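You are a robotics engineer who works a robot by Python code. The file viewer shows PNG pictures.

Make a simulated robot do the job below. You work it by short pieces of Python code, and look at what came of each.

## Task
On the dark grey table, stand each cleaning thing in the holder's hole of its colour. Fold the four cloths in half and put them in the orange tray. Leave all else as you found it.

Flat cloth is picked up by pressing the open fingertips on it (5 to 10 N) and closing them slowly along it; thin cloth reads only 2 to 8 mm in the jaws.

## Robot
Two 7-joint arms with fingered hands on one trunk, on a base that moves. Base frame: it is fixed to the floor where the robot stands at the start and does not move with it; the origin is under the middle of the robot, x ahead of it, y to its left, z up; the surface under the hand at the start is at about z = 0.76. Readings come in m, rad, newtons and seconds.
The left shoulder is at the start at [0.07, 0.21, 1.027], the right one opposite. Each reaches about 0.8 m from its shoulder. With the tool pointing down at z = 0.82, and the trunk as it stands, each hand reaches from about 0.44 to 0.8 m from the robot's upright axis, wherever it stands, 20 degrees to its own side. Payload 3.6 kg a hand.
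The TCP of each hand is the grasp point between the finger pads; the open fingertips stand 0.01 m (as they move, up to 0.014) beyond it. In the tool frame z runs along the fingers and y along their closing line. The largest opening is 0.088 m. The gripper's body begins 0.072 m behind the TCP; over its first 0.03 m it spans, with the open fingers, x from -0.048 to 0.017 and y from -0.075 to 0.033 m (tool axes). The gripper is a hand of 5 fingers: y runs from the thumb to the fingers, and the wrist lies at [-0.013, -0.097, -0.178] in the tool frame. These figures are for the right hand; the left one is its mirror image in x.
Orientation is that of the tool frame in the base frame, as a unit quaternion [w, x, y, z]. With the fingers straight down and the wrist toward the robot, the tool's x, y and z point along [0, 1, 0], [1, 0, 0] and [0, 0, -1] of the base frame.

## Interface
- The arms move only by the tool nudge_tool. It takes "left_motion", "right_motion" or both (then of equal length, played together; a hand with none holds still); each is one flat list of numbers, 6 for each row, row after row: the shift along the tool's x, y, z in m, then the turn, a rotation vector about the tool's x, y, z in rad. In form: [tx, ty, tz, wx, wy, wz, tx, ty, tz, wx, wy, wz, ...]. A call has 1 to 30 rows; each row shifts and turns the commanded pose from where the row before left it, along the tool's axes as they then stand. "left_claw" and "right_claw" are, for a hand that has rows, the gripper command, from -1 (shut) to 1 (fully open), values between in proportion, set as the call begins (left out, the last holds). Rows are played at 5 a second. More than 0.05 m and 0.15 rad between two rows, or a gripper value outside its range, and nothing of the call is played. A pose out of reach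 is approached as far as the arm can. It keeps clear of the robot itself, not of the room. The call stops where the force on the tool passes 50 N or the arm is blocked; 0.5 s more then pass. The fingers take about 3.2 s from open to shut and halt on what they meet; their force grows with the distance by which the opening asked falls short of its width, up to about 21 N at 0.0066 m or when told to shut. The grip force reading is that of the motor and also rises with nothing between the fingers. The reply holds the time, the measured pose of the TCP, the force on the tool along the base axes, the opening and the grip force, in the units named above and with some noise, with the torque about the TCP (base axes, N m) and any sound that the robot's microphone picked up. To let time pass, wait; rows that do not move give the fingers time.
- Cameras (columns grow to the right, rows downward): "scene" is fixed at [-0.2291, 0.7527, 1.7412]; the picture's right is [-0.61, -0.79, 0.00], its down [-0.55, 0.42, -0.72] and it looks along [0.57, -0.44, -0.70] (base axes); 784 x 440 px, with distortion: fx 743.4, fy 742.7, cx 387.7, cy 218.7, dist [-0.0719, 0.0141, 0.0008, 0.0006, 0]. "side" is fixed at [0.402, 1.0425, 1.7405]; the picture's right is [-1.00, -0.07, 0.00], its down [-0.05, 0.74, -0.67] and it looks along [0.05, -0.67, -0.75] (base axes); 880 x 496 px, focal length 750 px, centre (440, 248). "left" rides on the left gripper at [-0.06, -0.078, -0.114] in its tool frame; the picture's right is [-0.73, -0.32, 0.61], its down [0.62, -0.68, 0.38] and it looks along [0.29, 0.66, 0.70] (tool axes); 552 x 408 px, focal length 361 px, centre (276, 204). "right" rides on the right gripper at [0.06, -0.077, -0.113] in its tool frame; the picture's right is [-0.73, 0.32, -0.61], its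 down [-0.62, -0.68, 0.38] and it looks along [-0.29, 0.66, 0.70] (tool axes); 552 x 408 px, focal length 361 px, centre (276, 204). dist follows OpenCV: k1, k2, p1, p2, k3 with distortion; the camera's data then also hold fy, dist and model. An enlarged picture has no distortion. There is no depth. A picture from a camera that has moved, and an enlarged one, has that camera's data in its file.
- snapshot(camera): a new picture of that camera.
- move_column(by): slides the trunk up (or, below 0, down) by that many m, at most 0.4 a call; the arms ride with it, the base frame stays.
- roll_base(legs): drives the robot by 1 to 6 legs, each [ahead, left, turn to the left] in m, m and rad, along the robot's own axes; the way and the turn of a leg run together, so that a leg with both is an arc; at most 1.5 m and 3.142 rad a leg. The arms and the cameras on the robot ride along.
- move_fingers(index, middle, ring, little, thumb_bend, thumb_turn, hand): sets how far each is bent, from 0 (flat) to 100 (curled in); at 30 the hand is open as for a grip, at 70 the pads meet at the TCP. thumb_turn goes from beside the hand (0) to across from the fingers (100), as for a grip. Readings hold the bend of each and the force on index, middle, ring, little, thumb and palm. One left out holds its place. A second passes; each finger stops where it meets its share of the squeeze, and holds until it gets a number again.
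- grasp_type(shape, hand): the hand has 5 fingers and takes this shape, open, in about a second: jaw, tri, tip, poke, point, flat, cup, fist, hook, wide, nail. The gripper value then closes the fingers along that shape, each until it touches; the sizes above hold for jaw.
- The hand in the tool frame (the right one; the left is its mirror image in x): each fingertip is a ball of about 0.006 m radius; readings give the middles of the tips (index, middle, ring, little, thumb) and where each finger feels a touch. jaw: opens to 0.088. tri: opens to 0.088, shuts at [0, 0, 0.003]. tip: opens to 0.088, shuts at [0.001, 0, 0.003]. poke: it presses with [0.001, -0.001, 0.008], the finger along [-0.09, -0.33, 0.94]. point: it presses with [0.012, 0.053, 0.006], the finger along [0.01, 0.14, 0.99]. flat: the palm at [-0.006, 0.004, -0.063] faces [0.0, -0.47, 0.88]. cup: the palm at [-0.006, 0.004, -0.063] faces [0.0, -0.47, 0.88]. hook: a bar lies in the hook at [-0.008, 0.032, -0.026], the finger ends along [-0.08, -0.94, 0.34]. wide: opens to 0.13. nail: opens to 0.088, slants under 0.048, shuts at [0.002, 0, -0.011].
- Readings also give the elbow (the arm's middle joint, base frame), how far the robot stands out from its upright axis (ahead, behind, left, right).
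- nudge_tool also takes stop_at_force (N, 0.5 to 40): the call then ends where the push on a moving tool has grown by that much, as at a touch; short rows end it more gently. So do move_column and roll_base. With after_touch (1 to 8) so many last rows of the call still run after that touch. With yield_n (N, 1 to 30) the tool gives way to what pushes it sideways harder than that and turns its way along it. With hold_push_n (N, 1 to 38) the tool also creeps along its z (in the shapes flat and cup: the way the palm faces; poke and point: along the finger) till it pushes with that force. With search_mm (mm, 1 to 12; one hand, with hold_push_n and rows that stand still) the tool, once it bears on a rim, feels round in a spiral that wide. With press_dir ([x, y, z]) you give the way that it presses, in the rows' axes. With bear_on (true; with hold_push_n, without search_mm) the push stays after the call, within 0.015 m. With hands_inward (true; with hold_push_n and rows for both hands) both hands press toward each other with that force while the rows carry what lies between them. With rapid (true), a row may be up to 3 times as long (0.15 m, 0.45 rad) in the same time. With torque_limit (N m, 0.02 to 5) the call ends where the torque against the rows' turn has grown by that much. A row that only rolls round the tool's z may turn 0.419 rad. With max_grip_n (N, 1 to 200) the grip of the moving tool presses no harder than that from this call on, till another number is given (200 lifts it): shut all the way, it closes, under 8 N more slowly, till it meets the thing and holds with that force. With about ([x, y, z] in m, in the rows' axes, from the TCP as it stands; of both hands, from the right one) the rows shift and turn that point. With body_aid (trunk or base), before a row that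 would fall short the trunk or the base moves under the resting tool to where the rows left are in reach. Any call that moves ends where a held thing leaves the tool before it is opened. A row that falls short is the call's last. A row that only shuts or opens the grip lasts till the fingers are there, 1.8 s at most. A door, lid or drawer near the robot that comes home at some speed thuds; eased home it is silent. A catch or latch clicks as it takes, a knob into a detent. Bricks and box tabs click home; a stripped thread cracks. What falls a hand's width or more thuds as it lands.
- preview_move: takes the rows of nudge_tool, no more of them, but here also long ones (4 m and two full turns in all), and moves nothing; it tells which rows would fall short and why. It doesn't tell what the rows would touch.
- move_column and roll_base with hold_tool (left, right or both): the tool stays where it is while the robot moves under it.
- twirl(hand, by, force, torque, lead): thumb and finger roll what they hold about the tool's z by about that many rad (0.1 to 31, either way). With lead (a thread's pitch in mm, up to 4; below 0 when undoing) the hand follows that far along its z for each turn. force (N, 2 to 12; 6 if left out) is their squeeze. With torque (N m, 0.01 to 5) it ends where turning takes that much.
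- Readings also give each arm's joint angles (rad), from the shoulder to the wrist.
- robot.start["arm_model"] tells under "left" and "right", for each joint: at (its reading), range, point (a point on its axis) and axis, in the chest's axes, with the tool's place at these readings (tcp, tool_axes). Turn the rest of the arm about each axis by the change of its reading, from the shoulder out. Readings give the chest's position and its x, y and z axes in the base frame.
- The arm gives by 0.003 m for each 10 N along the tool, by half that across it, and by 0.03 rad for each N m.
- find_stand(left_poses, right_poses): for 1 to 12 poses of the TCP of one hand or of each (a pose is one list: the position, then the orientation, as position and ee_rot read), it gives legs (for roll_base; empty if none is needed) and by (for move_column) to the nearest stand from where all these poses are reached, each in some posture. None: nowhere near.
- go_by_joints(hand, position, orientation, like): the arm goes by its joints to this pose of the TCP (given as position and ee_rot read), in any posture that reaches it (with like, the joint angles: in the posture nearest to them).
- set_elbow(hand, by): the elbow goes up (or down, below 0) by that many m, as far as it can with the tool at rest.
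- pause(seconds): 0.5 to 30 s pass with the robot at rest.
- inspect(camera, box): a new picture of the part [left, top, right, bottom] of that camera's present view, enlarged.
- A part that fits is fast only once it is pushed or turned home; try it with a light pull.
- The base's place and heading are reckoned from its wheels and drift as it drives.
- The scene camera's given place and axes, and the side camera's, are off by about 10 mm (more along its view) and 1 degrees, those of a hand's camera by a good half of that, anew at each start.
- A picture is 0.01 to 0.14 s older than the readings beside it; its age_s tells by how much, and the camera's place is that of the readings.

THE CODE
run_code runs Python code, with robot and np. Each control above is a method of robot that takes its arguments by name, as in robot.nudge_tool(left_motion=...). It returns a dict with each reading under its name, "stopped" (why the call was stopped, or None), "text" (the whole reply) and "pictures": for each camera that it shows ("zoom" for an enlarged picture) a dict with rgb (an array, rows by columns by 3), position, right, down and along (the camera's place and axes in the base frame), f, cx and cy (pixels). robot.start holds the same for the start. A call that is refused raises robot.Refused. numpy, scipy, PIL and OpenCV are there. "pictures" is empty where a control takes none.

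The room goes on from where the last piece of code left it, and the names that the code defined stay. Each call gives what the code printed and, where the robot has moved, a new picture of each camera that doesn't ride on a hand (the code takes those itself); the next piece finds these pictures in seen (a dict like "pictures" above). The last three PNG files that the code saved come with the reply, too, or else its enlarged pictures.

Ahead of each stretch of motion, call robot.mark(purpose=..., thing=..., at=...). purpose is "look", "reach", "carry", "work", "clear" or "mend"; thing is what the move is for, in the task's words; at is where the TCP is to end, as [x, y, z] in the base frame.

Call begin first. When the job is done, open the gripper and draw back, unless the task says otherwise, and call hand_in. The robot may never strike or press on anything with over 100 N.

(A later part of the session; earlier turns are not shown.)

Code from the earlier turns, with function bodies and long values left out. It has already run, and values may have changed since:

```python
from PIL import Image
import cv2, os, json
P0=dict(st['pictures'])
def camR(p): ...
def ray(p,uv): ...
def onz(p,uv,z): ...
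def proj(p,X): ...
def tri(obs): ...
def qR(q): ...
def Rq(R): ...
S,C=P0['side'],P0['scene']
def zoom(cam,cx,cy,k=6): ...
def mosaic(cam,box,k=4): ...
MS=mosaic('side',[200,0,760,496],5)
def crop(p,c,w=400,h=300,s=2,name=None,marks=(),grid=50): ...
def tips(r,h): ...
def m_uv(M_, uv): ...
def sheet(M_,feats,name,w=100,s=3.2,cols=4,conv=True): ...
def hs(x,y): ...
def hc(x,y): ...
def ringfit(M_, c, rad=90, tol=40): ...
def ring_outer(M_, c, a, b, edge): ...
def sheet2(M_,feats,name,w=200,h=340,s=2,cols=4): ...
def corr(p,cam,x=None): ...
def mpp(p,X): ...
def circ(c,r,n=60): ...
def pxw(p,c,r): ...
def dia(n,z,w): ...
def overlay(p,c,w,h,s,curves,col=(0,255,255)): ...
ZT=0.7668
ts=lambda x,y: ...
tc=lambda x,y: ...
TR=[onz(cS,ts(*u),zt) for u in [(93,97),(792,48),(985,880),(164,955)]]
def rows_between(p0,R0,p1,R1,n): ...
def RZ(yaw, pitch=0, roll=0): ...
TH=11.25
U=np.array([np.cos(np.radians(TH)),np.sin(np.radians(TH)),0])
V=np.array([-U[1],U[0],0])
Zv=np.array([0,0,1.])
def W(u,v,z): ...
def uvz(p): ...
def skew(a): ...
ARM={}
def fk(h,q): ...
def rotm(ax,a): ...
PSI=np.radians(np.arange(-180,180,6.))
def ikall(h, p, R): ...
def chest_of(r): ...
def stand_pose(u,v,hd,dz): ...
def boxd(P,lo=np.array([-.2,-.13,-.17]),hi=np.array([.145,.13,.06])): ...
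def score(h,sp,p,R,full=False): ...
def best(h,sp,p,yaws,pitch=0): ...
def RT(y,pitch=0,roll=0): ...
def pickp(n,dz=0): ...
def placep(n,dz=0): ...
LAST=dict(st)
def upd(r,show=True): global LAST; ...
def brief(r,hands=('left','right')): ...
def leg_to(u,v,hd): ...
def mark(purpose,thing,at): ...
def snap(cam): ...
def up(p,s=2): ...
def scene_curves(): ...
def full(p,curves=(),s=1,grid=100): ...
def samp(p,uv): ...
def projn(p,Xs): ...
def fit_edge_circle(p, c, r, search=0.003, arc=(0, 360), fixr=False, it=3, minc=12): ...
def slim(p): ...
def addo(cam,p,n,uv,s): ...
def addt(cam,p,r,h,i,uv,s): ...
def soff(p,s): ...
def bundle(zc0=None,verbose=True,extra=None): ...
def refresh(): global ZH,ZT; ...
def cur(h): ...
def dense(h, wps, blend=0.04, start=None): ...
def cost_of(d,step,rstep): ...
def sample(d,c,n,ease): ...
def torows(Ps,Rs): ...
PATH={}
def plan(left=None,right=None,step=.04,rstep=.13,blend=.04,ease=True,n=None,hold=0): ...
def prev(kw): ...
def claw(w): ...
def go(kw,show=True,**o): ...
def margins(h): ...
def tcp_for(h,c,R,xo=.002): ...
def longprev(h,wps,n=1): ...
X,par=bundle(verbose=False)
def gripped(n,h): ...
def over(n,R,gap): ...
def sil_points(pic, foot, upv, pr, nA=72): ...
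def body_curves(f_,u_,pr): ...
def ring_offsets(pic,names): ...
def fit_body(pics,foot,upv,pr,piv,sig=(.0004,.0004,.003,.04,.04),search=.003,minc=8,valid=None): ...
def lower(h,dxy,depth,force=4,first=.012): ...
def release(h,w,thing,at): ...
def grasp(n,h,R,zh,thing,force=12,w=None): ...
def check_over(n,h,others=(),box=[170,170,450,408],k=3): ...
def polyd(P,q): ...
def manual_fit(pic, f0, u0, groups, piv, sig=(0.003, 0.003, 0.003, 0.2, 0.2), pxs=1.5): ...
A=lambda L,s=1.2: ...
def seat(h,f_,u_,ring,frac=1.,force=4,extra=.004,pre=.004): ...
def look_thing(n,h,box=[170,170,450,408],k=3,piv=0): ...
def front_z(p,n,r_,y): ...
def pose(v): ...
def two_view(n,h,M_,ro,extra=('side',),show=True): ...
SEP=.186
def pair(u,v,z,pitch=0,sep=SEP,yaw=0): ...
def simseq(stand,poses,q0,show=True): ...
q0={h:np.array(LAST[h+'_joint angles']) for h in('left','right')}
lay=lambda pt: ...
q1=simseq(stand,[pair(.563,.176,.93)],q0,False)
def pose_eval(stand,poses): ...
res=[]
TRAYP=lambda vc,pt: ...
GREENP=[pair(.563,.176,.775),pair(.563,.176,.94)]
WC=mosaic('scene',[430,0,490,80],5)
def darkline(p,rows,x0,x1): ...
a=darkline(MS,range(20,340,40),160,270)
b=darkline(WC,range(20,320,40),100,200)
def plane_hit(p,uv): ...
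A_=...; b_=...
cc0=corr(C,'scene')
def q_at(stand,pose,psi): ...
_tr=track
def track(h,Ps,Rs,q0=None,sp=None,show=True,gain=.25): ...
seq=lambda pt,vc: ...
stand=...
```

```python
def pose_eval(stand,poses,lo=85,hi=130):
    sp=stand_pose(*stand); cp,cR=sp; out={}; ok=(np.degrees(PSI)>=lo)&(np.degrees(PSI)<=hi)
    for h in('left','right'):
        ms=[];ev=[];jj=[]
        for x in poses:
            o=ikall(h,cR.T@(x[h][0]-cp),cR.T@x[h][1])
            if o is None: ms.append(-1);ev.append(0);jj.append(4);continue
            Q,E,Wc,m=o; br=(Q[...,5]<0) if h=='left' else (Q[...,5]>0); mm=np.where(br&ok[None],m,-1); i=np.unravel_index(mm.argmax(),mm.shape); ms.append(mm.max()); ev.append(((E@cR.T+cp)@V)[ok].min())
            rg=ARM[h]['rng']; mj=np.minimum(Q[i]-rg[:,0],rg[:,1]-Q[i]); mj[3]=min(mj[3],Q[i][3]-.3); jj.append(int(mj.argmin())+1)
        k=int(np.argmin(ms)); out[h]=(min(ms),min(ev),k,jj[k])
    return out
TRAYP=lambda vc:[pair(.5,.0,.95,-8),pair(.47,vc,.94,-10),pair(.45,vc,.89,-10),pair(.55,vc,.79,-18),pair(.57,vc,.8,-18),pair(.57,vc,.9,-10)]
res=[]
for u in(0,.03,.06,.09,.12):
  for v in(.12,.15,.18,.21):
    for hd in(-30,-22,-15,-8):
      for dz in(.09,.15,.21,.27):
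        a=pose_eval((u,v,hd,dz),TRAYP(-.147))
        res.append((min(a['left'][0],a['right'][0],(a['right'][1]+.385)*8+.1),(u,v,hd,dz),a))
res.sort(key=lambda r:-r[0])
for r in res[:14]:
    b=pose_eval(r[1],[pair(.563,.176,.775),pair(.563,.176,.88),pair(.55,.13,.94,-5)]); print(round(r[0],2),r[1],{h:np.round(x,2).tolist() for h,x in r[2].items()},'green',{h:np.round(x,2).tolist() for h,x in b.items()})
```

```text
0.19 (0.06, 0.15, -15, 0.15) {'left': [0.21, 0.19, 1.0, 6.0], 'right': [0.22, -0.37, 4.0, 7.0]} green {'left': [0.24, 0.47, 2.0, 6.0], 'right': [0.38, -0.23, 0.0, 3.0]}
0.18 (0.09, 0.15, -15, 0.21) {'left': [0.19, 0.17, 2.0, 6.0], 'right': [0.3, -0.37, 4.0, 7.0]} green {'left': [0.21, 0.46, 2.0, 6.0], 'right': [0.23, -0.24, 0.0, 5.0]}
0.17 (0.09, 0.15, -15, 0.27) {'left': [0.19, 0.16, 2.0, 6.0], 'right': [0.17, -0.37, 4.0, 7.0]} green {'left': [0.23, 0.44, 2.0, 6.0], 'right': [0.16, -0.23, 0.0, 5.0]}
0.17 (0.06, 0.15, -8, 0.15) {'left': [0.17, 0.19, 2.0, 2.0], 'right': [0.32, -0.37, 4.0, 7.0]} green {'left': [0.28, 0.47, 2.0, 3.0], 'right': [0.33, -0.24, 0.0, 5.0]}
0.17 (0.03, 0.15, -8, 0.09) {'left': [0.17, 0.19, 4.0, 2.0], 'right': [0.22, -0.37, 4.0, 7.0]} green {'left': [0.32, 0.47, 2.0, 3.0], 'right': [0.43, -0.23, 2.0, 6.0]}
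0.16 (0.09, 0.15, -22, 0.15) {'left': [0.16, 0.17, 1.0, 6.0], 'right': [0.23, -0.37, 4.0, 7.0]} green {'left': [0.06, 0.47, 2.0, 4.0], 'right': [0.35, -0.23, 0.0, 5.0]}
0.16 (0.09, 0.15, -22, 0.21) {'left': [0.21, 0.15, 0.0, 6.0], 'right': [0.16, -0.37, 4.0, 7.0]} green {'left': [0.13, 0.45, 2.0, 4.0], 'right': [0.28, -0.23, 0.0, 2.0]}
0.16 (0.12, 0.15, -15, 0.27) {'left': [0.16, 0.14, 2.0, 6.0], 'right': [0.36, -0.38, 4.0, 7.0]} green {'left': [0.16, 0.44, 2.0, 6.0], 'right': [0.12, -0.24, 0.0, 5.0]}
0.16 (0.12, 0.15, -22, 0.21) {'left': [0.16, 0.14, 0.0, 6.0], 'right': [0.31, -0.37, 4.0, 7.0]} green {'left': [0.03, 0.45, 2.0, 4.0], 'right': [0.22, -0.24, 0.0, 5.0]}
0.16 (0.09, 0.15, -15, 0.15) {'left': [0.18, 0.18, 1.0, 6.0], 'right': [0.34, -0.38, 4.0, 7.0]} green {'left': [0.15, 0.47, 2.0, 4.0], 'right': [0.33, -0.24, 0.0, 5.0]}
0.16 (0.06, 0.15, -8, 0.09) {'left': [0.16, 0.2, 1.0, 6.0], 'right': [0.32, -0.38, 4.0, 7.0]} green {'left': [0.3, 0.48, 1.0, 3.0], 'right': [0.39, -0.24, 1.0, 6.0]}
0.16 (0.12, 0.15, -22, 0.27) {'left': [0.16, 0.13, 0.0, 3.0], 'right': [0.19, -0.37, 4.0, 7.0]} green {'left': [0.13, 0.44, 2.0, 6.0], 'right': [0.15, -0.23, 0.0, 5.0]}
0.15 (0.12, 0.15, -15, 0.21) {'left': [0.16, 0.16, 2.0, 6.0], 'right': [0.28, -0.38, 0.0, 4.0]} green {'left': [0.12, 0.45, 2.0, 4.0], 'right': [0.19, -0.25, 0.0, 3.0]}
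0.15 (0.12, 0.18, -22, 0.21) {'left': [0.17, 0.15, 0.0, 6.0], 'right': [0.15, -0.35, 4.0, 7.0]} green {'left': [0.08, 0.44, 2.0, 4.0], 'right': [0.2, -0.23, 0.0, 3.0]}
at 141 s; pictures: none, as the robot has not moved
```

```python
p0,R0=cur('left')
r=release('left',.052,'blue lens spray',p0+[0,0,.075]); print(r['left_width'])
upd(robot.move_column(by=0.075))
TS=(.06,.155,-14)
def base_now():
    x,y,th=LAST['robot x, y, heading']; return np.array([x,y,0]),rotm('z',th)
def to_now(pose,stand):
    b,Rb_=base_now(); Q=Rb_@rotm('z',np.radians(stand[2]+TH)).T; o=W(stand[0],stand[1],0)
    return {h:(b+Q@(p-o),Q@R) for h,(p,R) in pose.items()}
tg=to_now(pair(.563,.178,.925),TS); print({h:uvz(tg[h][0]) for h in tg})
p0,R0=cur('left')
kw=plan(left=[(p0+[0,0,.015]+.05*U,None),tg['left']],right=[tg['right']]); track('left',*PATH['left']); track('right',*PATH['right']); prev(kw)
print(np.array([np.r_[uvz(a),uvz(b)] for a,b in zip(PATH['left'][0],PATH['right'][0])]))
```

```text
0.0525
t 144.6 stopped: None
  left uvz [ 0.2894 -0.0828  0.9175] yaw -118.4 tilt 0.6 F [0.5, -0.4, 0.6] w 0.0526 g 0.0 q [1.37, 0.98, -1.71, 2.28, 1.14, -0.79, 0.23] elb [0.496 0.242 1.15 ]
  right uvz [ 0.2496 -0.31    1.0346] yaw -45.3 tilt 0.3 F [0.1, -0.5, -0.1] w 0.0528 g 0.1 q [1.98, 0.61, -1.99, 1.94, -1.98, 1.08, -1.77] elb [-0.106 -0.308  1.287]
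{'left': array([ 0.4507, -0.0478,  0.925 ]), 'right': array([ 0.3371, -0.1951,  0.925 ])}
left q [ 1.26  1.13 -1.56  2.27  0.65 -1.37  1.51] err 0.0000 margin 0.04 elbow min [0.49 0.24 1.14] max [0.5  0.29 1.15]
right q [ 1.71  0.2  -2.01  1.78 -2.24  1.07 -1.52] err 0.0000 margin 0.33 elbow min [-0.1  -0.31  1.22] max [ 0.02 -0.28  1.28]
preview 13 rows: ['every row is in reach']
[[ 0.2894 -0.0828  0.9175  0.2496 -0.31    1.0346]
 [ 0.2964 -0.0828  0.9196  0.2534 -0.305   1.0299]
 [ 0.3104 -0.0826  0.9236  0.261  -0.295   1.0204]
 [ 0.3244 -0.0816  0.9267  0.2686 -0.2851  1.0109]
 [ 0.3384 -0.0799  0.9289  0.2761 -0.2752  1.0014]
 [ 0.3524 -0.0774  0.9301  0.2837 -0.2652  0.9919]
 [ 0.3664 -0.074   0.9304  0.2913 -0.2553  0.9824]
 [ 0.3803 -0.0699  0.9297  0.2988 -0.2453  0.9729]
 [ 0.3942 -0.0655  0.9288  0.3064 -0.2354  0.9634]
 [ 0.4082 -0.0612  0.9279  0.314  -0.2254  0.9539]
 [ 0.4221 -0.0568  0.9269  0.3215 -0.2155  0.9445]
 [ 0.436  -0.0524  0.926   0.3291 -0.2056  0.935 ]
 [ 0.4458 -0.0494  0.9253  0.3344 -0.1986  0.9283]
 [ 0.4507 -0.0478  0.925   0.3371 -0.1951  0.925 ]]
at 145 s; pictures: scene, side
```

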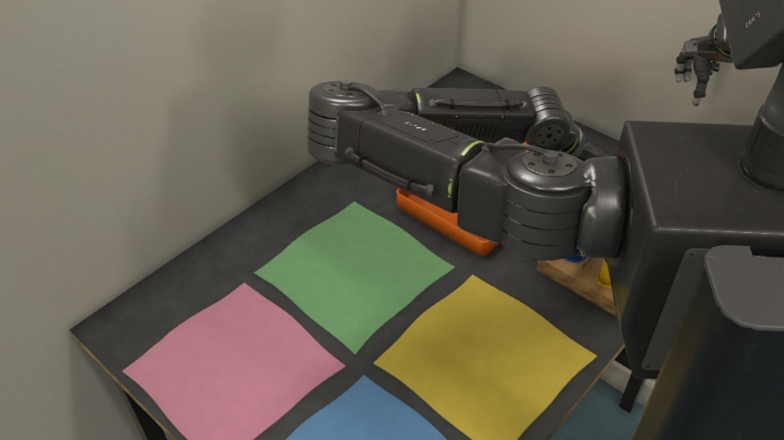

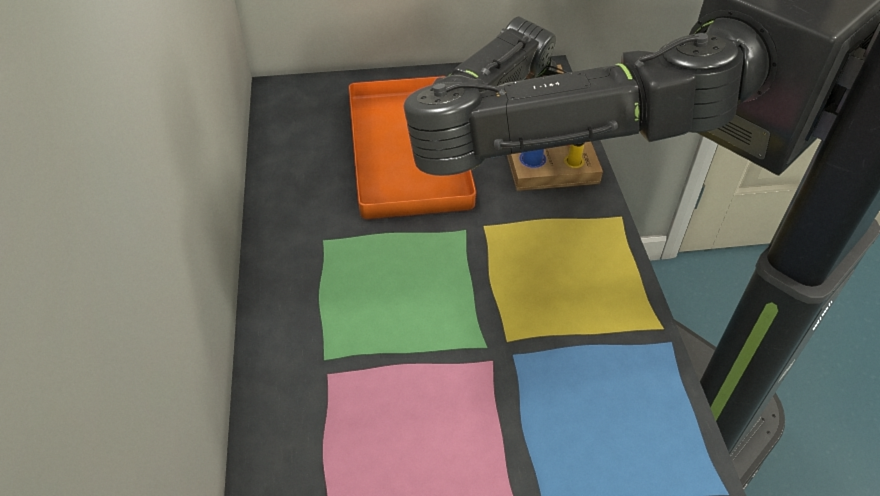

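```python
CS=mosaic('side',[300,200,750,496],3); CCm=mosaic('scene',[110,190,620,440],3)
mark('reach','green cloth',W(.563,.178,.775))
go(kw)
for h in('left','right'): r=upd(robot.grasp_type(shape='jaw',hand=h),False)
r=upd(robot.roll_base(legs=[leg_to(*TS)])); print(r['robot x, y, heading'],r['chest position'],r['left_fingertips'],r['right_fingertips'])
cs,cc=corr(CS,'side'),corr(CCm,'scene')
def topview(pics,u0,u1,v0,v1,z,res=.001):
    us=np.arange(u1,u0,-res); vs=np.arange(v1,v0,-res); G=us[:,None,None]*U+vs[None,:,None]*V+z*Zv; out=[]
    for p in pics:
        uv=projn(p,G).astype(np.float32); im=cv2.remap(p['rgb'],uv[...,0],uv[...,1],cv2.INTER_LINEAR)
        for u in np.arange(np.ceil(u0*20)/20,u1,.05): y=int((u1-u)/res); cv2.line(im,(0,y),(10,y),(0,255,255),1); cv2.putText(im,'%.2f'%u,(12,y+4),0,.4,(0,255,255),1)
        for v in np.arange(np.ceil(v0*20)/20,v1,.05): x=int((v1-v)/res); cv2.line(im,(x,0),(x,10),(0,255,255),1); cv2.putText(im,'%.2f'%v,(x-15,22),0,.4,(0,255,255),1)
        out.append(im)
    return out
Image.fromarray(np.hstack(topview([cs,cc],.12,.73,.0,.62,ZT+.001,.0008))).save('top.png')
```

```text
t 147.8 stopped: None
  > left joints allow a turn about the tool's z of: [3.142, 0.0]
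  > right joints allow a turn about the tool's z of: [1.396, -0.698]
  left uvz [ 0.4508 -0.0476  0.9253] yaw -37.2 tilt 0.2 F [0.1, 0.0, 0.4] w 0.0526 g 0.0 q [1.26, 1.13, -1.54, 2.28, 0.65, -1.39, 1.51] elb [0.491 0.29  1.144]
  right uvz [ 0.3376 -0.1949  0.9259] yaw -37.9 tilt 0.2 F [0.0, -0.7, 0.6] w 0.0528 g 0.1 q [1.71, 0.2, -2.0, 1.79, -2.23, 1.08, -1.51] elb [ 0.02  -0.278  1.223]
t 152.8 stopped: None
  left uvz [0.5644 0.2709 0.9261] yaw 0.2 tilt 0.3 F [0.8, 0.2, 0.4] w 0.0813 g 0.0 q [1.26, 1.13, -1.54, 2.28, 0.65, -1.39, 1.51] elb [0.391 0.563 1.144]
  right uvz [0.5644 0.0852 0.9263] yaw -0.4 tilt 0.2 F [0.3, -0.3, 0.5] w 0.0853 g 0.0 q [1.71, 0.21, -2.0, 1.79, -2.24, 1.08, -1.51] elb [ 0.364 -0.174  1.223]
[0.0287, 0.1697, -0.047] [0.033, 0.1658, 1.1913] [[-0.0052, 0.0494, 0.0017], [0.0091, 0.0499, 0.0042], [0.0234, 0.0498, -0.0001], [0.0373, 0.0478, -0.0165], [-0.0002, -0.05, 0.001]] [[0.0045, 0.0491, 0.0021], [-0.009, 0.0493, 0.0026], [-0.0236, 0.0498, 0.0002], [-0.036, 0.0477, -0.0164], [-0.0006, -0.0502, 0.0007]]
at 153 s; pictures: scene, side, top.png
```

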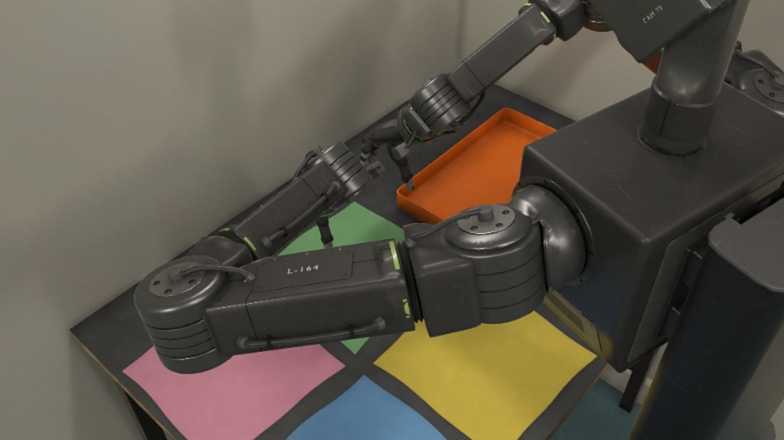

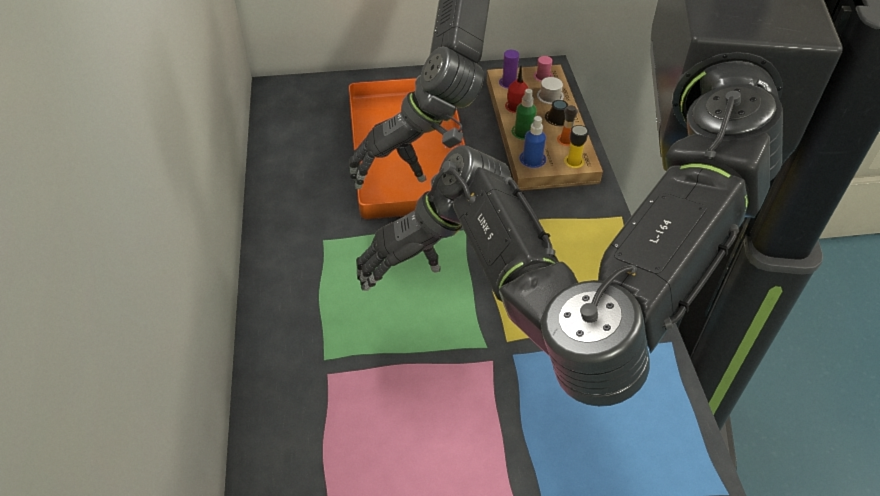

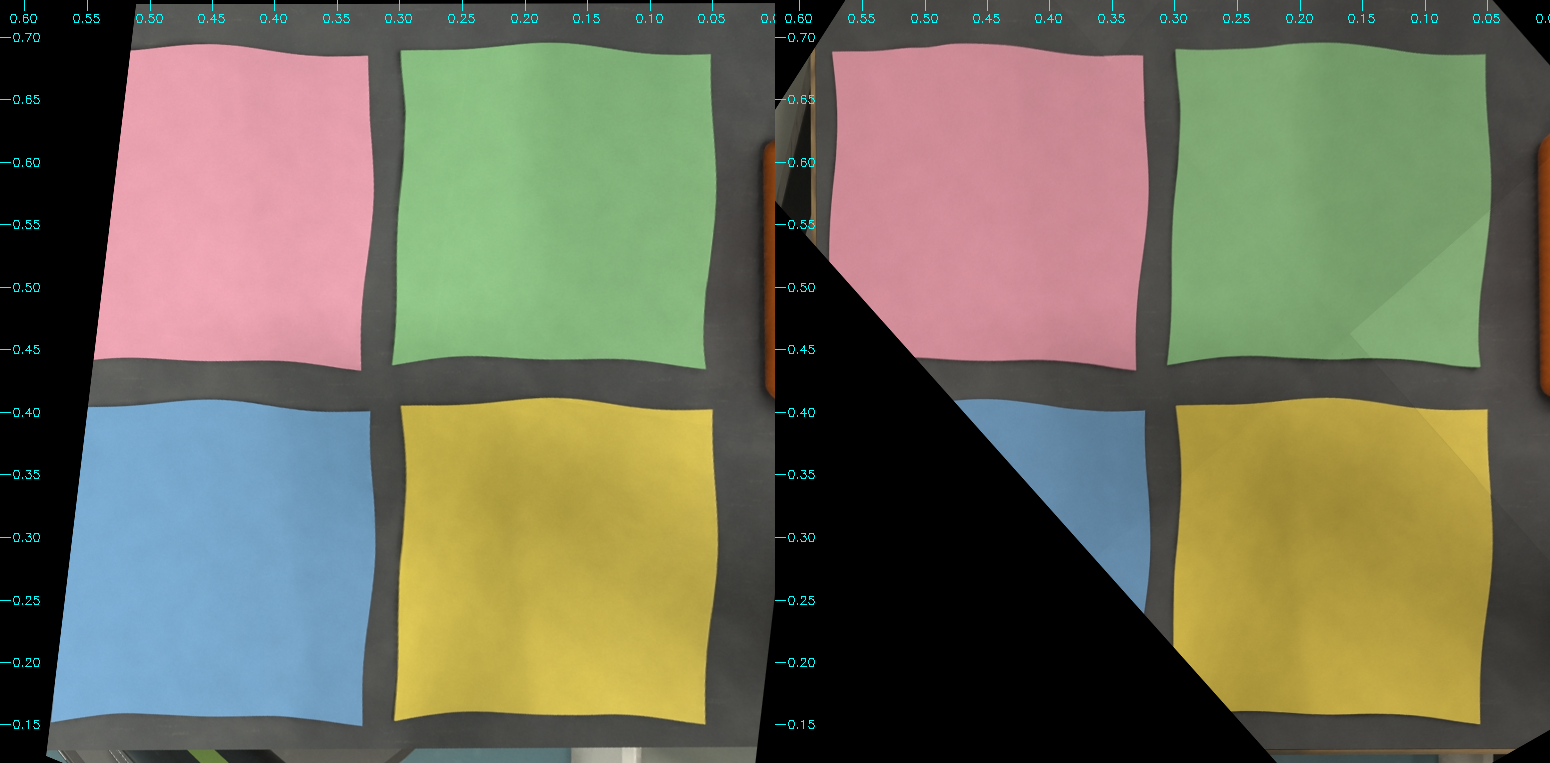

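```python
def corner_off(h,names):
    p=corr(up(snap(h)),h); out=[]
    g=cv2.cvtColor(p['rgb'],cv2.COLOR_RGB2GRAY)
    for n in names:
        c=(camR(p).T@(X[n]-p['position']))
        if c[2]<.05: continue
        uv=proj(p,X[n])
        if not(25<uv[0]<1079 and 25<uv[1]<791): continue
        l,t=int(uv[0]-22),int(uv[1]-22); k=cv2.goodFeaturesToTrack(cv2.GaussianBlur(g[t:t+44,l:l+44],(0,0),1.2),1,.1,5,blockSize=5)
        if k is None: continue
        k=cv2.cornerSubPix(g,(k+[l,t]).astype(np.float32),(6,6),(-1,-1),(3,30,.01))[0,0]; d=onz(p,k,X[n][2])-X[n]; out.append((n,uvz(d)[:2].round(4).tolist()))
    return p,out
pl,a=corner_off('left',['g1','g2','g3','g4','y0','y1','p1','p2']); pr,b=corner_off('right',['g1','g2','g3','g4','y0','y1','p1','p2']); print(a,b)
cu=[[X[a] for a in('g1','g2','g3','g4','g1')],TR+[TR[0]]]
Image.fromarray(np.hstack([full(pl,cu,.8),full(pr,cu,.8)])).save('h.png')
def both(poses): return {h:[x[h] for x in poses] for h in('left','right')}
def longprev2(poses):
    kw={}
    for h in('left','right'):
        p,R=cur(h); rows=[]
        for x in poses: rows+=rows_between(p,R,*x[h],1); p,R=x[h]
        kw[h+'_motion']=rows
    return prev(kw)
SEQ=[pair(.5645,.175,.775),pair(.5645,.175,.88,sep=.182),pair(.55,.13,.94,-5,sep=.182),pair(.5,0,.95,-8,sep=.182),pair(.47,-.147,.94,-10,sep=.182),pair(.45,-.147,.89,-10,sep=.182),pair(.55,-.147,.79,-18,sep=.182),pair(.57,-.147,.8,-18),pair(.57,-.147,.9,-10),pair(.52,.15,.9,0)]
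longprev2(SEQ); q0={h:np.array(LAST[h+'_joint angles']) for h in('left','right')}; simseq(TS+(.165,),SEQ,q0)
```

```text
[('g2', [0.001, 0.0005]), ('p1', [0.0001, -0.0007])] [('g1', [-0.0017, 0.0003])]
preview 10 rows: ['every row is in reach']
(0.06, 0.155, -14, 0.165)  | l err 0.004 mar 0.00 q4min 0.99 elb v 0.21 z 1.09 | r err 0.000 mar 0.19 q4min 1.20 elb v -0.37 z 1.13
at 158 s; pictures: scene, side, h.png
```

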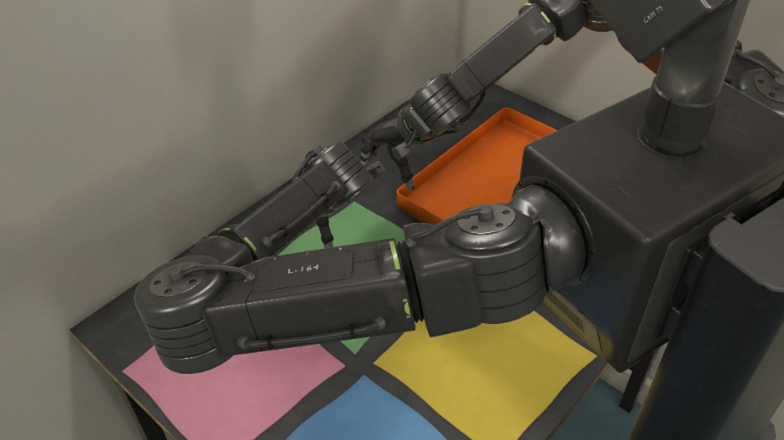

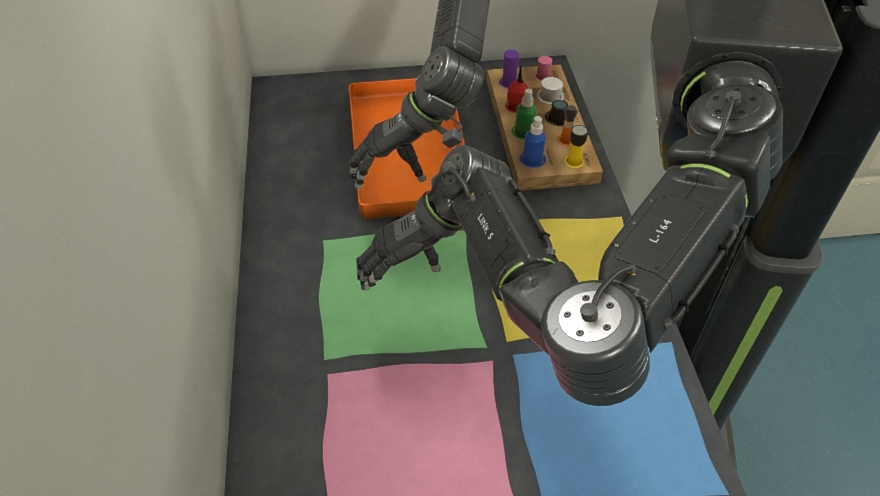

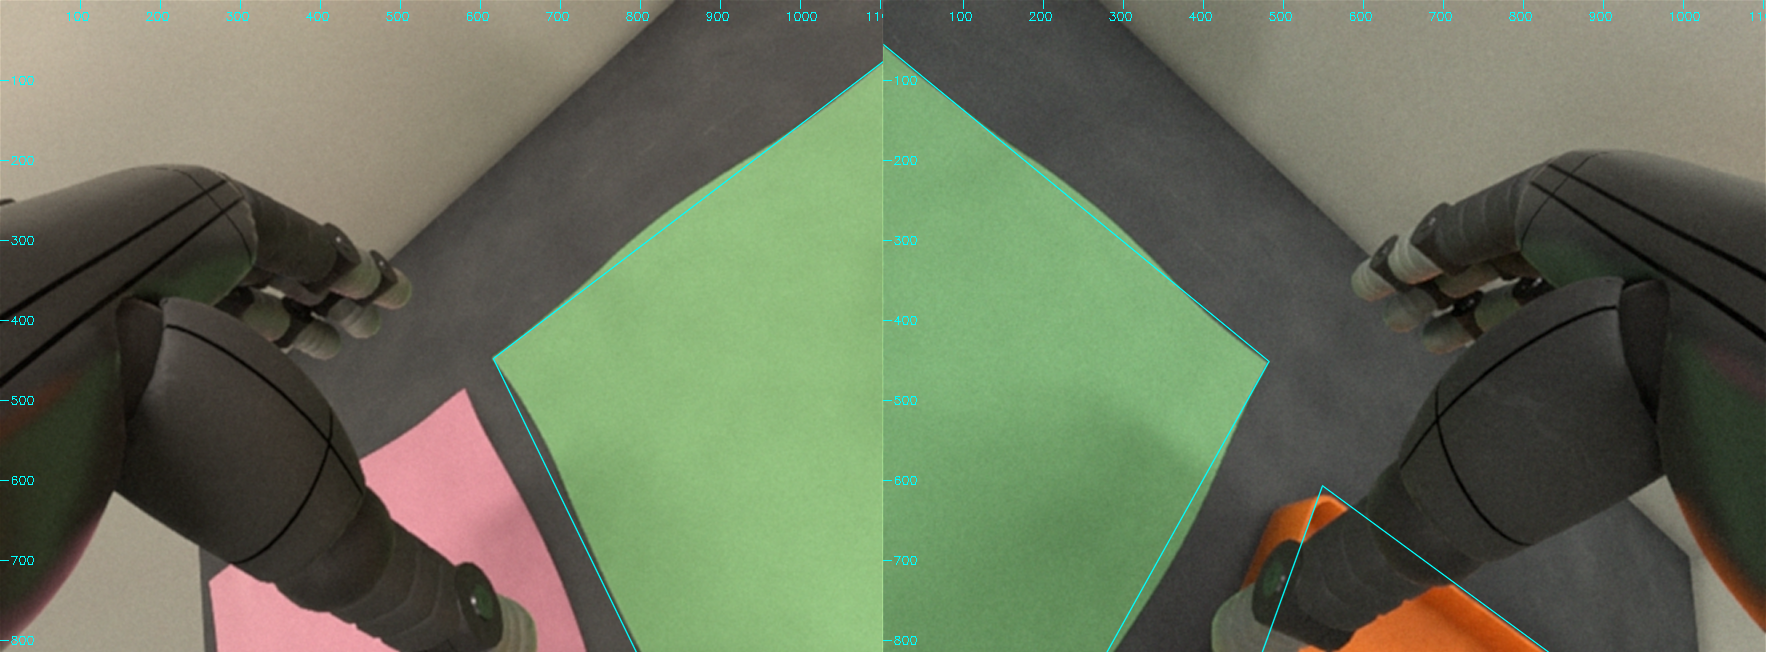

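```python
def fingers():
    for h in('left','right'): print(' ',h,'tips',np.round(np.array(LAST[h+'_fingertips'])[[0,1,2,4]],4).tolist(),'f',LAST[h+'_finger forces'])
def still(n): return dict(left_motion=[0.]*6*n,right_motion=[0.]*6*n)
def views(name,c,k=3.2):
    uv=proj(corr(P0['side'],'side'),c); a=zoom('side',uv[0],uv[1],k)['rgb']; b=np.hstack([snap('left')['rgb'],snap('right')['rgb']])
    a=cv2.resize(a,(1104,622),interpolation=cv2.INTER_CUBIC); Image.fromarray(np.vstack([a,b])).save(name)
CL=dict(green=(.5645,.175),yellow=(.280,.174),pink=(.5635,.449),blue=(.279,.448))
u,v=CL['green']; mark('reach','green cloth',W(u,v,.775))
kw=plan(**both([pair(u,v,.784,.7)]),step=.035); go(kw,left_claw=claw(.06),right_claw=claw(.06))
mark('work','green cloth',W(u,v,.773))
r=go(still(7),hold_push_n=7); fingers(); views('a.png',W(u,v,.8))
```

```text
t 160.4 stopped: None
  > left joints allow a turn about the tool's z of: [1.047, -1.396]
  > right joints allow a turn about the tool's z of: [1.396, -1.047]
  left uvz [0.565  0.2681 0.7836] yaw 0.2 tilt 0.7 F [0.3, 0.4, 0.8] w 0.0616 g 0.0 q [0.99, 0.99, -1.68, 2.01, 0.28, -1.18, 1.68] elb [0.393 0.538 1.083]
  right uvz [0.5651 0.0821 0.7836] yaw 0.2 tilt 0.4 F [0.1, -0.3, 0.7] w 0.0594 g 0.0 q [1.41, 0.13, -2.14, 1.55, -2.55, 0.94, -1.4] elb [ 0.366 -0.152  1.127]
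t 162.1 stopped: None
  > left joints allow a turn about the tool's z of: [1.047, -0.349]
  > right joints allow a turn about the tool's z of: [1.396, -1.047]
  left uvz [0.5654 0.2678 0.7708] yaw 0.2 tilt 0.8 F [0.6, 0.6, 4.3] w 0.0617 g 0.0 q [0.96, 0.97, -1.68, 1.98, 0.25, -1.16, 1.7] elb [0.394 0.534 1.076]
  right uvz [0.565  0.0823 0.7757] yaw 0.2 tilt 0.4 F [0.7, 0.4, 0.8] w 0.0594 g 0.1 q [1.39, 0.12, -2.14, 1.52, -2.56, 0.93, -1.39] elb [ 0.366 -0.15   1.121]
  left tips [[-0.0053, 0.036, 0.0038], [0.0097, 0.0359, 0.003], [0.0224, 0.0364, 0.0007], [0.0007, -0.0355, 0.0026]] f [0.1, 0.0, 0.0, 0.0, 0.1, 0.0]
  right tips [[0.0053, 0.0352, 0.0036], [-0.0091, 0.0357, 0.0026], [-0.023, 0.0362, 0.0006], [0.0, -0.0368, 0.003]] f [0.0, 0.0, 0.1, 0.1, 0.0, 0.1]
at 162 s; pictures: scene, side, a.png
```

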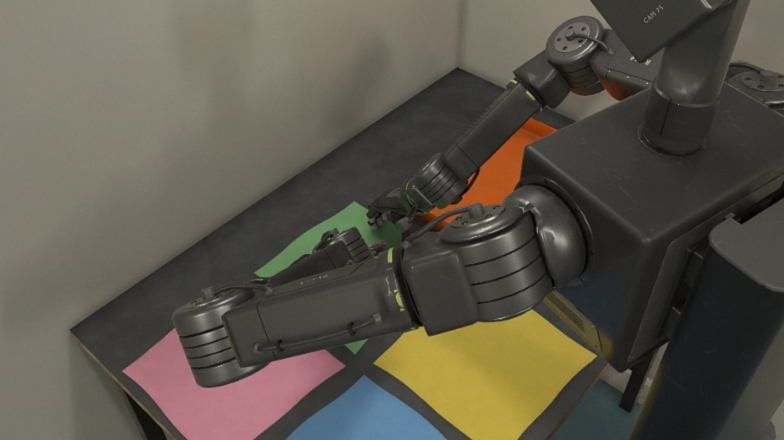

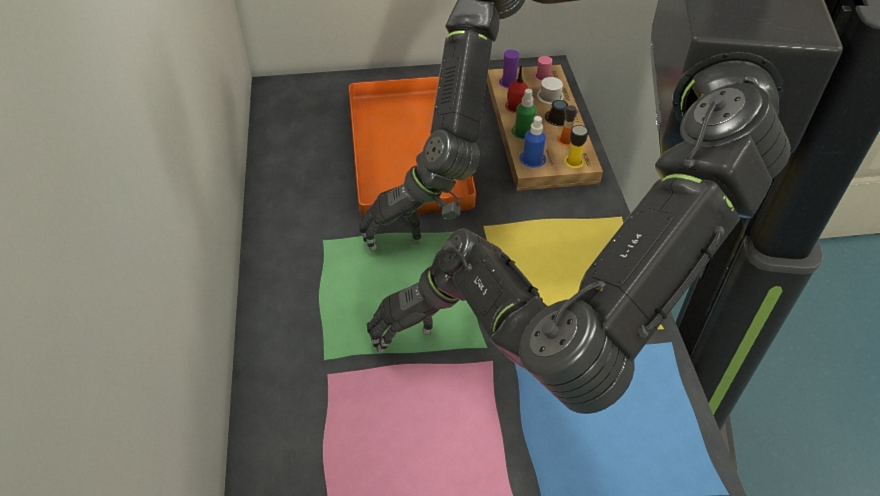

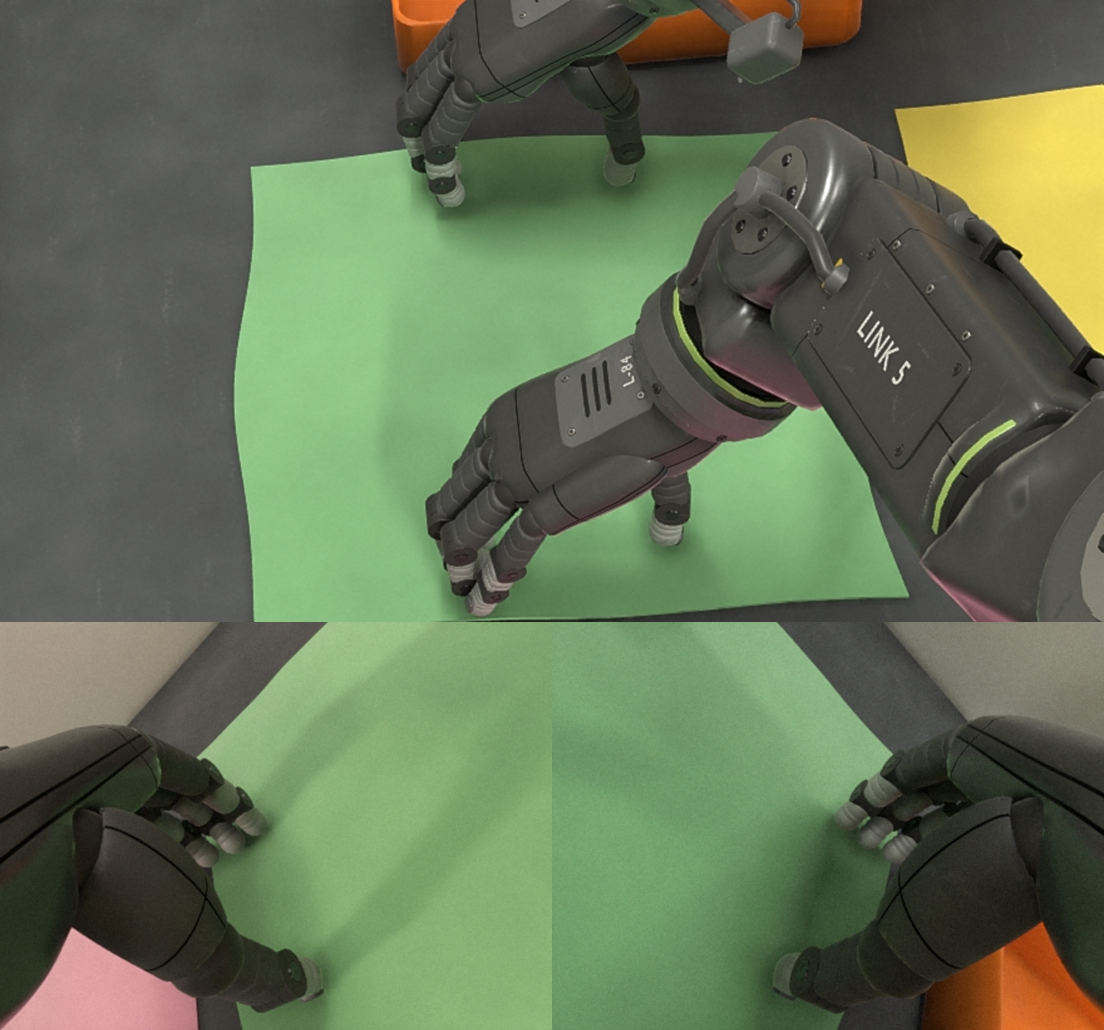

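```python
r=go(still(5),hold_push_n=7); fingers()
if min(r['left_wrist_force'][2],r['right_wrist_force'][2])>4:
    r=go(still(13),hold_push_n=7,left_claw=-1,right_claw=-1,max_grip_n=200); fingers()
views('a.png',W(u,v,.8))
```

```text
t 163.7 stopped: None
  > left joints allow a turn about the tool's z of: [1.047, -0.349]
  > right joints allow a turn about the tool's z of: [1.396, -1.047]
  left uvz [0.5651 0.2678 0.7707] yaw 0.2 tilt 0.8 F [0.8, 0.1, 7.5] w 0.0614 g 0.1 q [0.96, 0.97, -1.68, 1.97, 0.25, -1.15, 1.7] elb [0.394 0.533 1.076]
  right uvz [0.5647 0.082  0.77  ] yaw 0.2 tilt 0.5 F [0.3, 0.3, 5.6] w 0.0592 g 0.1 q [1.38, 0.12, -2.15, 1.51, -2.57, 0.92, -1.39] elb [ 0.365 -0.148  1.117]
  left tips [[-0.0053, 0.036, 0.0038], [0.0097, 0.0359, 0.003], [0.0224, 0.0364, 0.0007], [0.0007, -0.0355, 0.0026]] f [0.1, 0.1, 0.1, 0.1, 0.0, 0.1]
  right tips [[0.0053, 0.0352, 0.0036], [-0.0091, 0.0357, 0.0026], [-0.023, 0.0362, 0.0006], [0.0007, -0.0367, 0.0024]] f [0.0, 0.1, 0.0, 0.0, 0.0, 0.0]
t 169.9 stopped: None
  > left joints allow a turn about the tool's z of: [1.047, -0.349]
  > right joints allow a turn about the tool's z of: [1.396, -1.047]
  left uvz [0.5645 0.2667 0.7718] yaw 0.2 tilt 1.1 F [-0.9, -0.4, 6.2] w 0.0 g 20.4 q [0.96, 0.97, -1.68, 1.98, 0.25, -1.15, 1.7] elb [0.394 0.533 1.076]
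  right uvz [0.5647 0.0817 0.7706] yaw 0.2 tilt 0.7 F [-0.6, -1.7, 7.1] w 0.0025 g 21.3 q [1.38, 0.11, -2.15, 1.51, -2.58, 0.93, -1.39] elb [ 0.365 -0.148  1.117]
  left tips [[-0.0087, 0.0079, 0.0037], [0.0104, -0.0011, 0.0038], [0.0227, -0.0006, -0.0001], [-0.0021, -0.0031, 0.0002]] f [0.0, 0.0, 0.0, 0.1, 0.0, 0.0]
  right tips [[0.0054, 0.0089, 0.002], [-0.0086, -0.0001, 0.0042], [-0.0221, -0.0002, 0.0007], [0.0039, -0.0054, 0.0016]] f [0.0, 0.0, 0.0, 0.1, 0.1, 0.1]
at 170 s; pictures: scene, side, a.png
```

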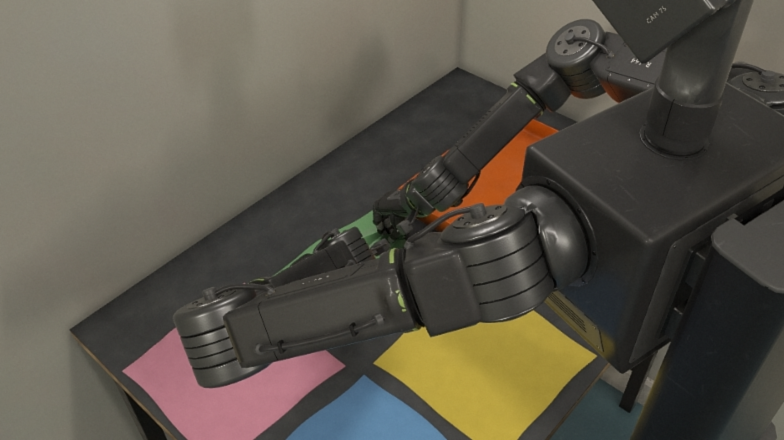

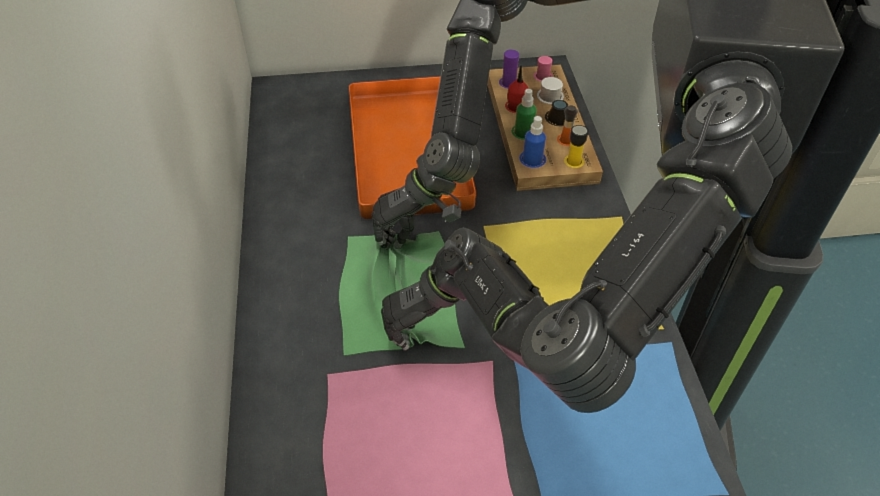

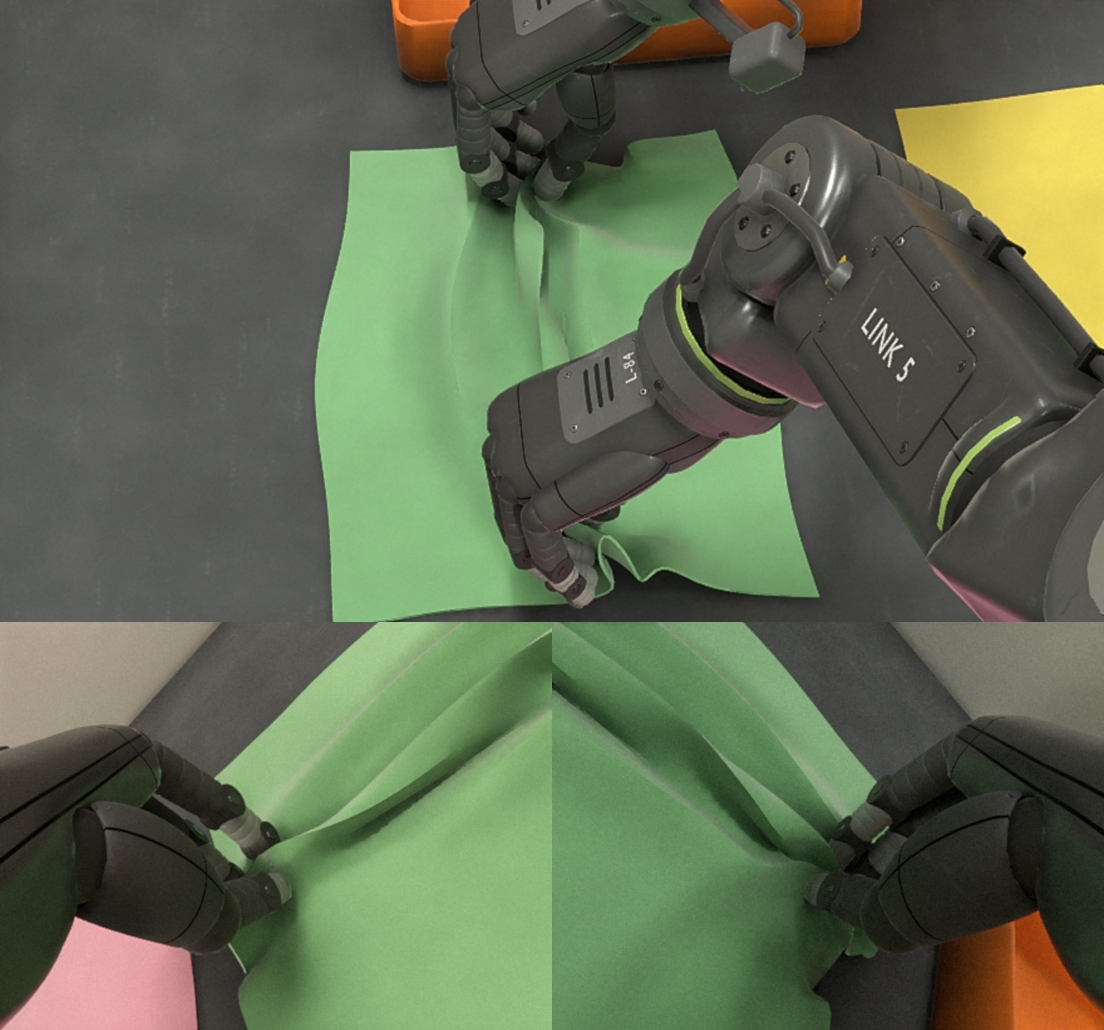

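```python
mark('work','green cloth',W(u,v,.92))
kw=plan(**both([pair(u,v,.80,0,sep=.183),pair(u,v-.003,.92,0,sep=.183)]),step=.02)
if prev(kw): r=go(kw); fingers()
views('a.png',W(u,v,.85),k=2.8)
```

```text
preview 9 rows: ['every row is in reach']
t 172.3 stopped: None
  > left joints allow a turn about the tool's z of: [3.142, 0.0]
  > right joints allow a turn about the tool's z of: [1.396, -0.698]
  left uvz [0.5659 0.2646 0.9166] yaw -0.1 tilt 0.3 F [0.6, 0.0, -0.1] w 0.0 g 21.1 q [1.22, 1.1, -1.52, 2.26, 0.63, -1.4, 1.51] elb [0.395 0.558 1.135]
  right uvz [0.5652 0.0807 0.9177] yaw -0.4 tilt 0.2 F [0.6, -0.2, -0.1] w 0.002 g 21.5 q [1.69, 0.22, -2.0, 1.79, -2.26, 1.08, -1.51] elb [ 0.363 -0.179  1.215]
  left tips [[-0.0087, 0.0079, 0.0037], [0.0104, -0.0011, 0.0038], [0.0227, -0.0006, -0.0001], [-0.0045, -0.0022, 0.0001]] f [0.0, 0.0, 0.0, 0.1, 0.0, 0.1]
  right tips [[0.0062, 0.0081, 0.0025], [-0.0094, 0.0015, 0.0038], [-0.0221, -0.0002, 0.0007], [0.0039, -0.0054, 0.0016]] f [0.0, 0.1, 0.1, 0.0, 0.0, 0.0]
at 174 s; pictures: scene, side, a.png
```

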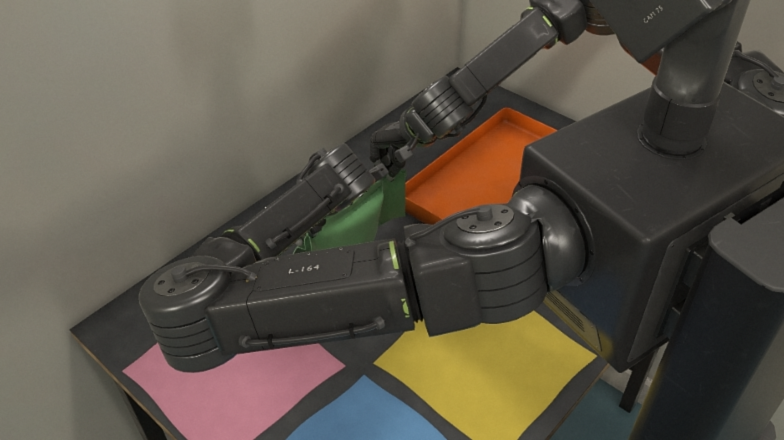

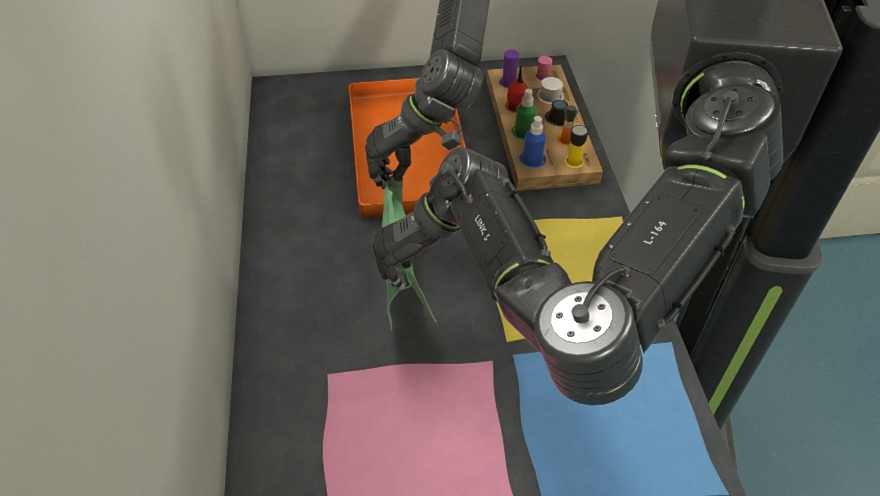

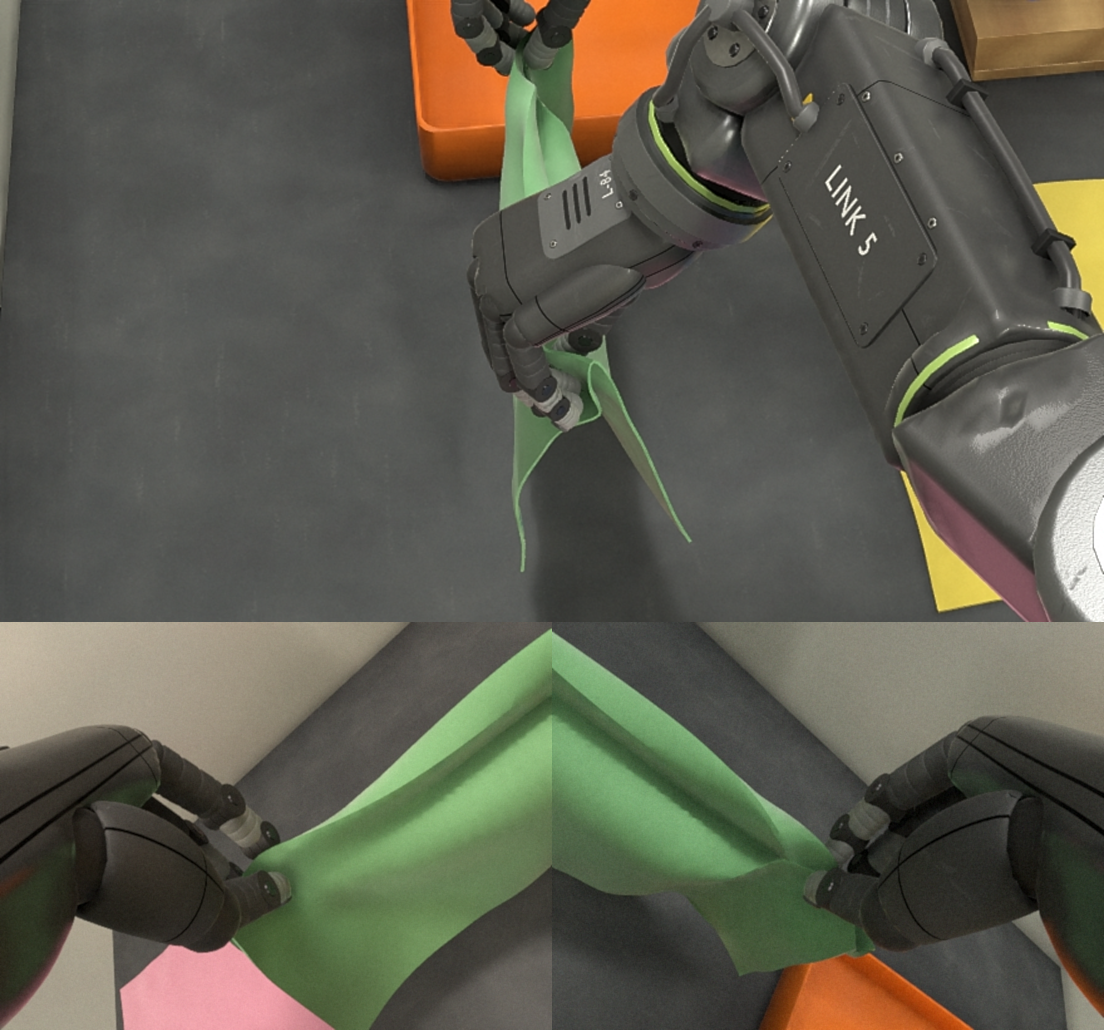

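```python
VC=-.15; S2=.183
mark('carry','green cloth',W(.552,VC,.786))
kw=plan(**both([pair(.52,.03,.92,-6,sep=S2),pair(.445,VC+.01,.915,-12,sep=S2),pair(.44,VC,.885,-12,sep=S2)]),step=.032,blend=.06)
for h in('left','right'): track(h,*PATH[h])
print(np.round([np.linalg.norm(a-b) for a,b in zip(PATH['left'][0],PATH['right'][0])],4))
prev(kw)
```

```text
left q [ 1.71 -0.15 -2.06  1.64  1.27 -1.27  2.14] err 0.0058 margin 0.00 elbow min [0.4  0.2  1.14] max [0.49 0.56 1.24]
right q [ 1.59  1.24 -1.96  1.99 -2.01  0.86 -2.46] err 0.0000 margin 0.35 elbow min [ 0.13 -0.37  1.18] max [ 0.37 -0.18  1.22]
[0.1839 0.1839 0.1838 0.1837 0.1837 0.1836 0.1835 0.1834 0.1833 0.1833 0.1832 0.1831 0.183  0.183 ]
preview 13 rows: ['every row is in reach']
at 174 s; pictures: scene, side
```

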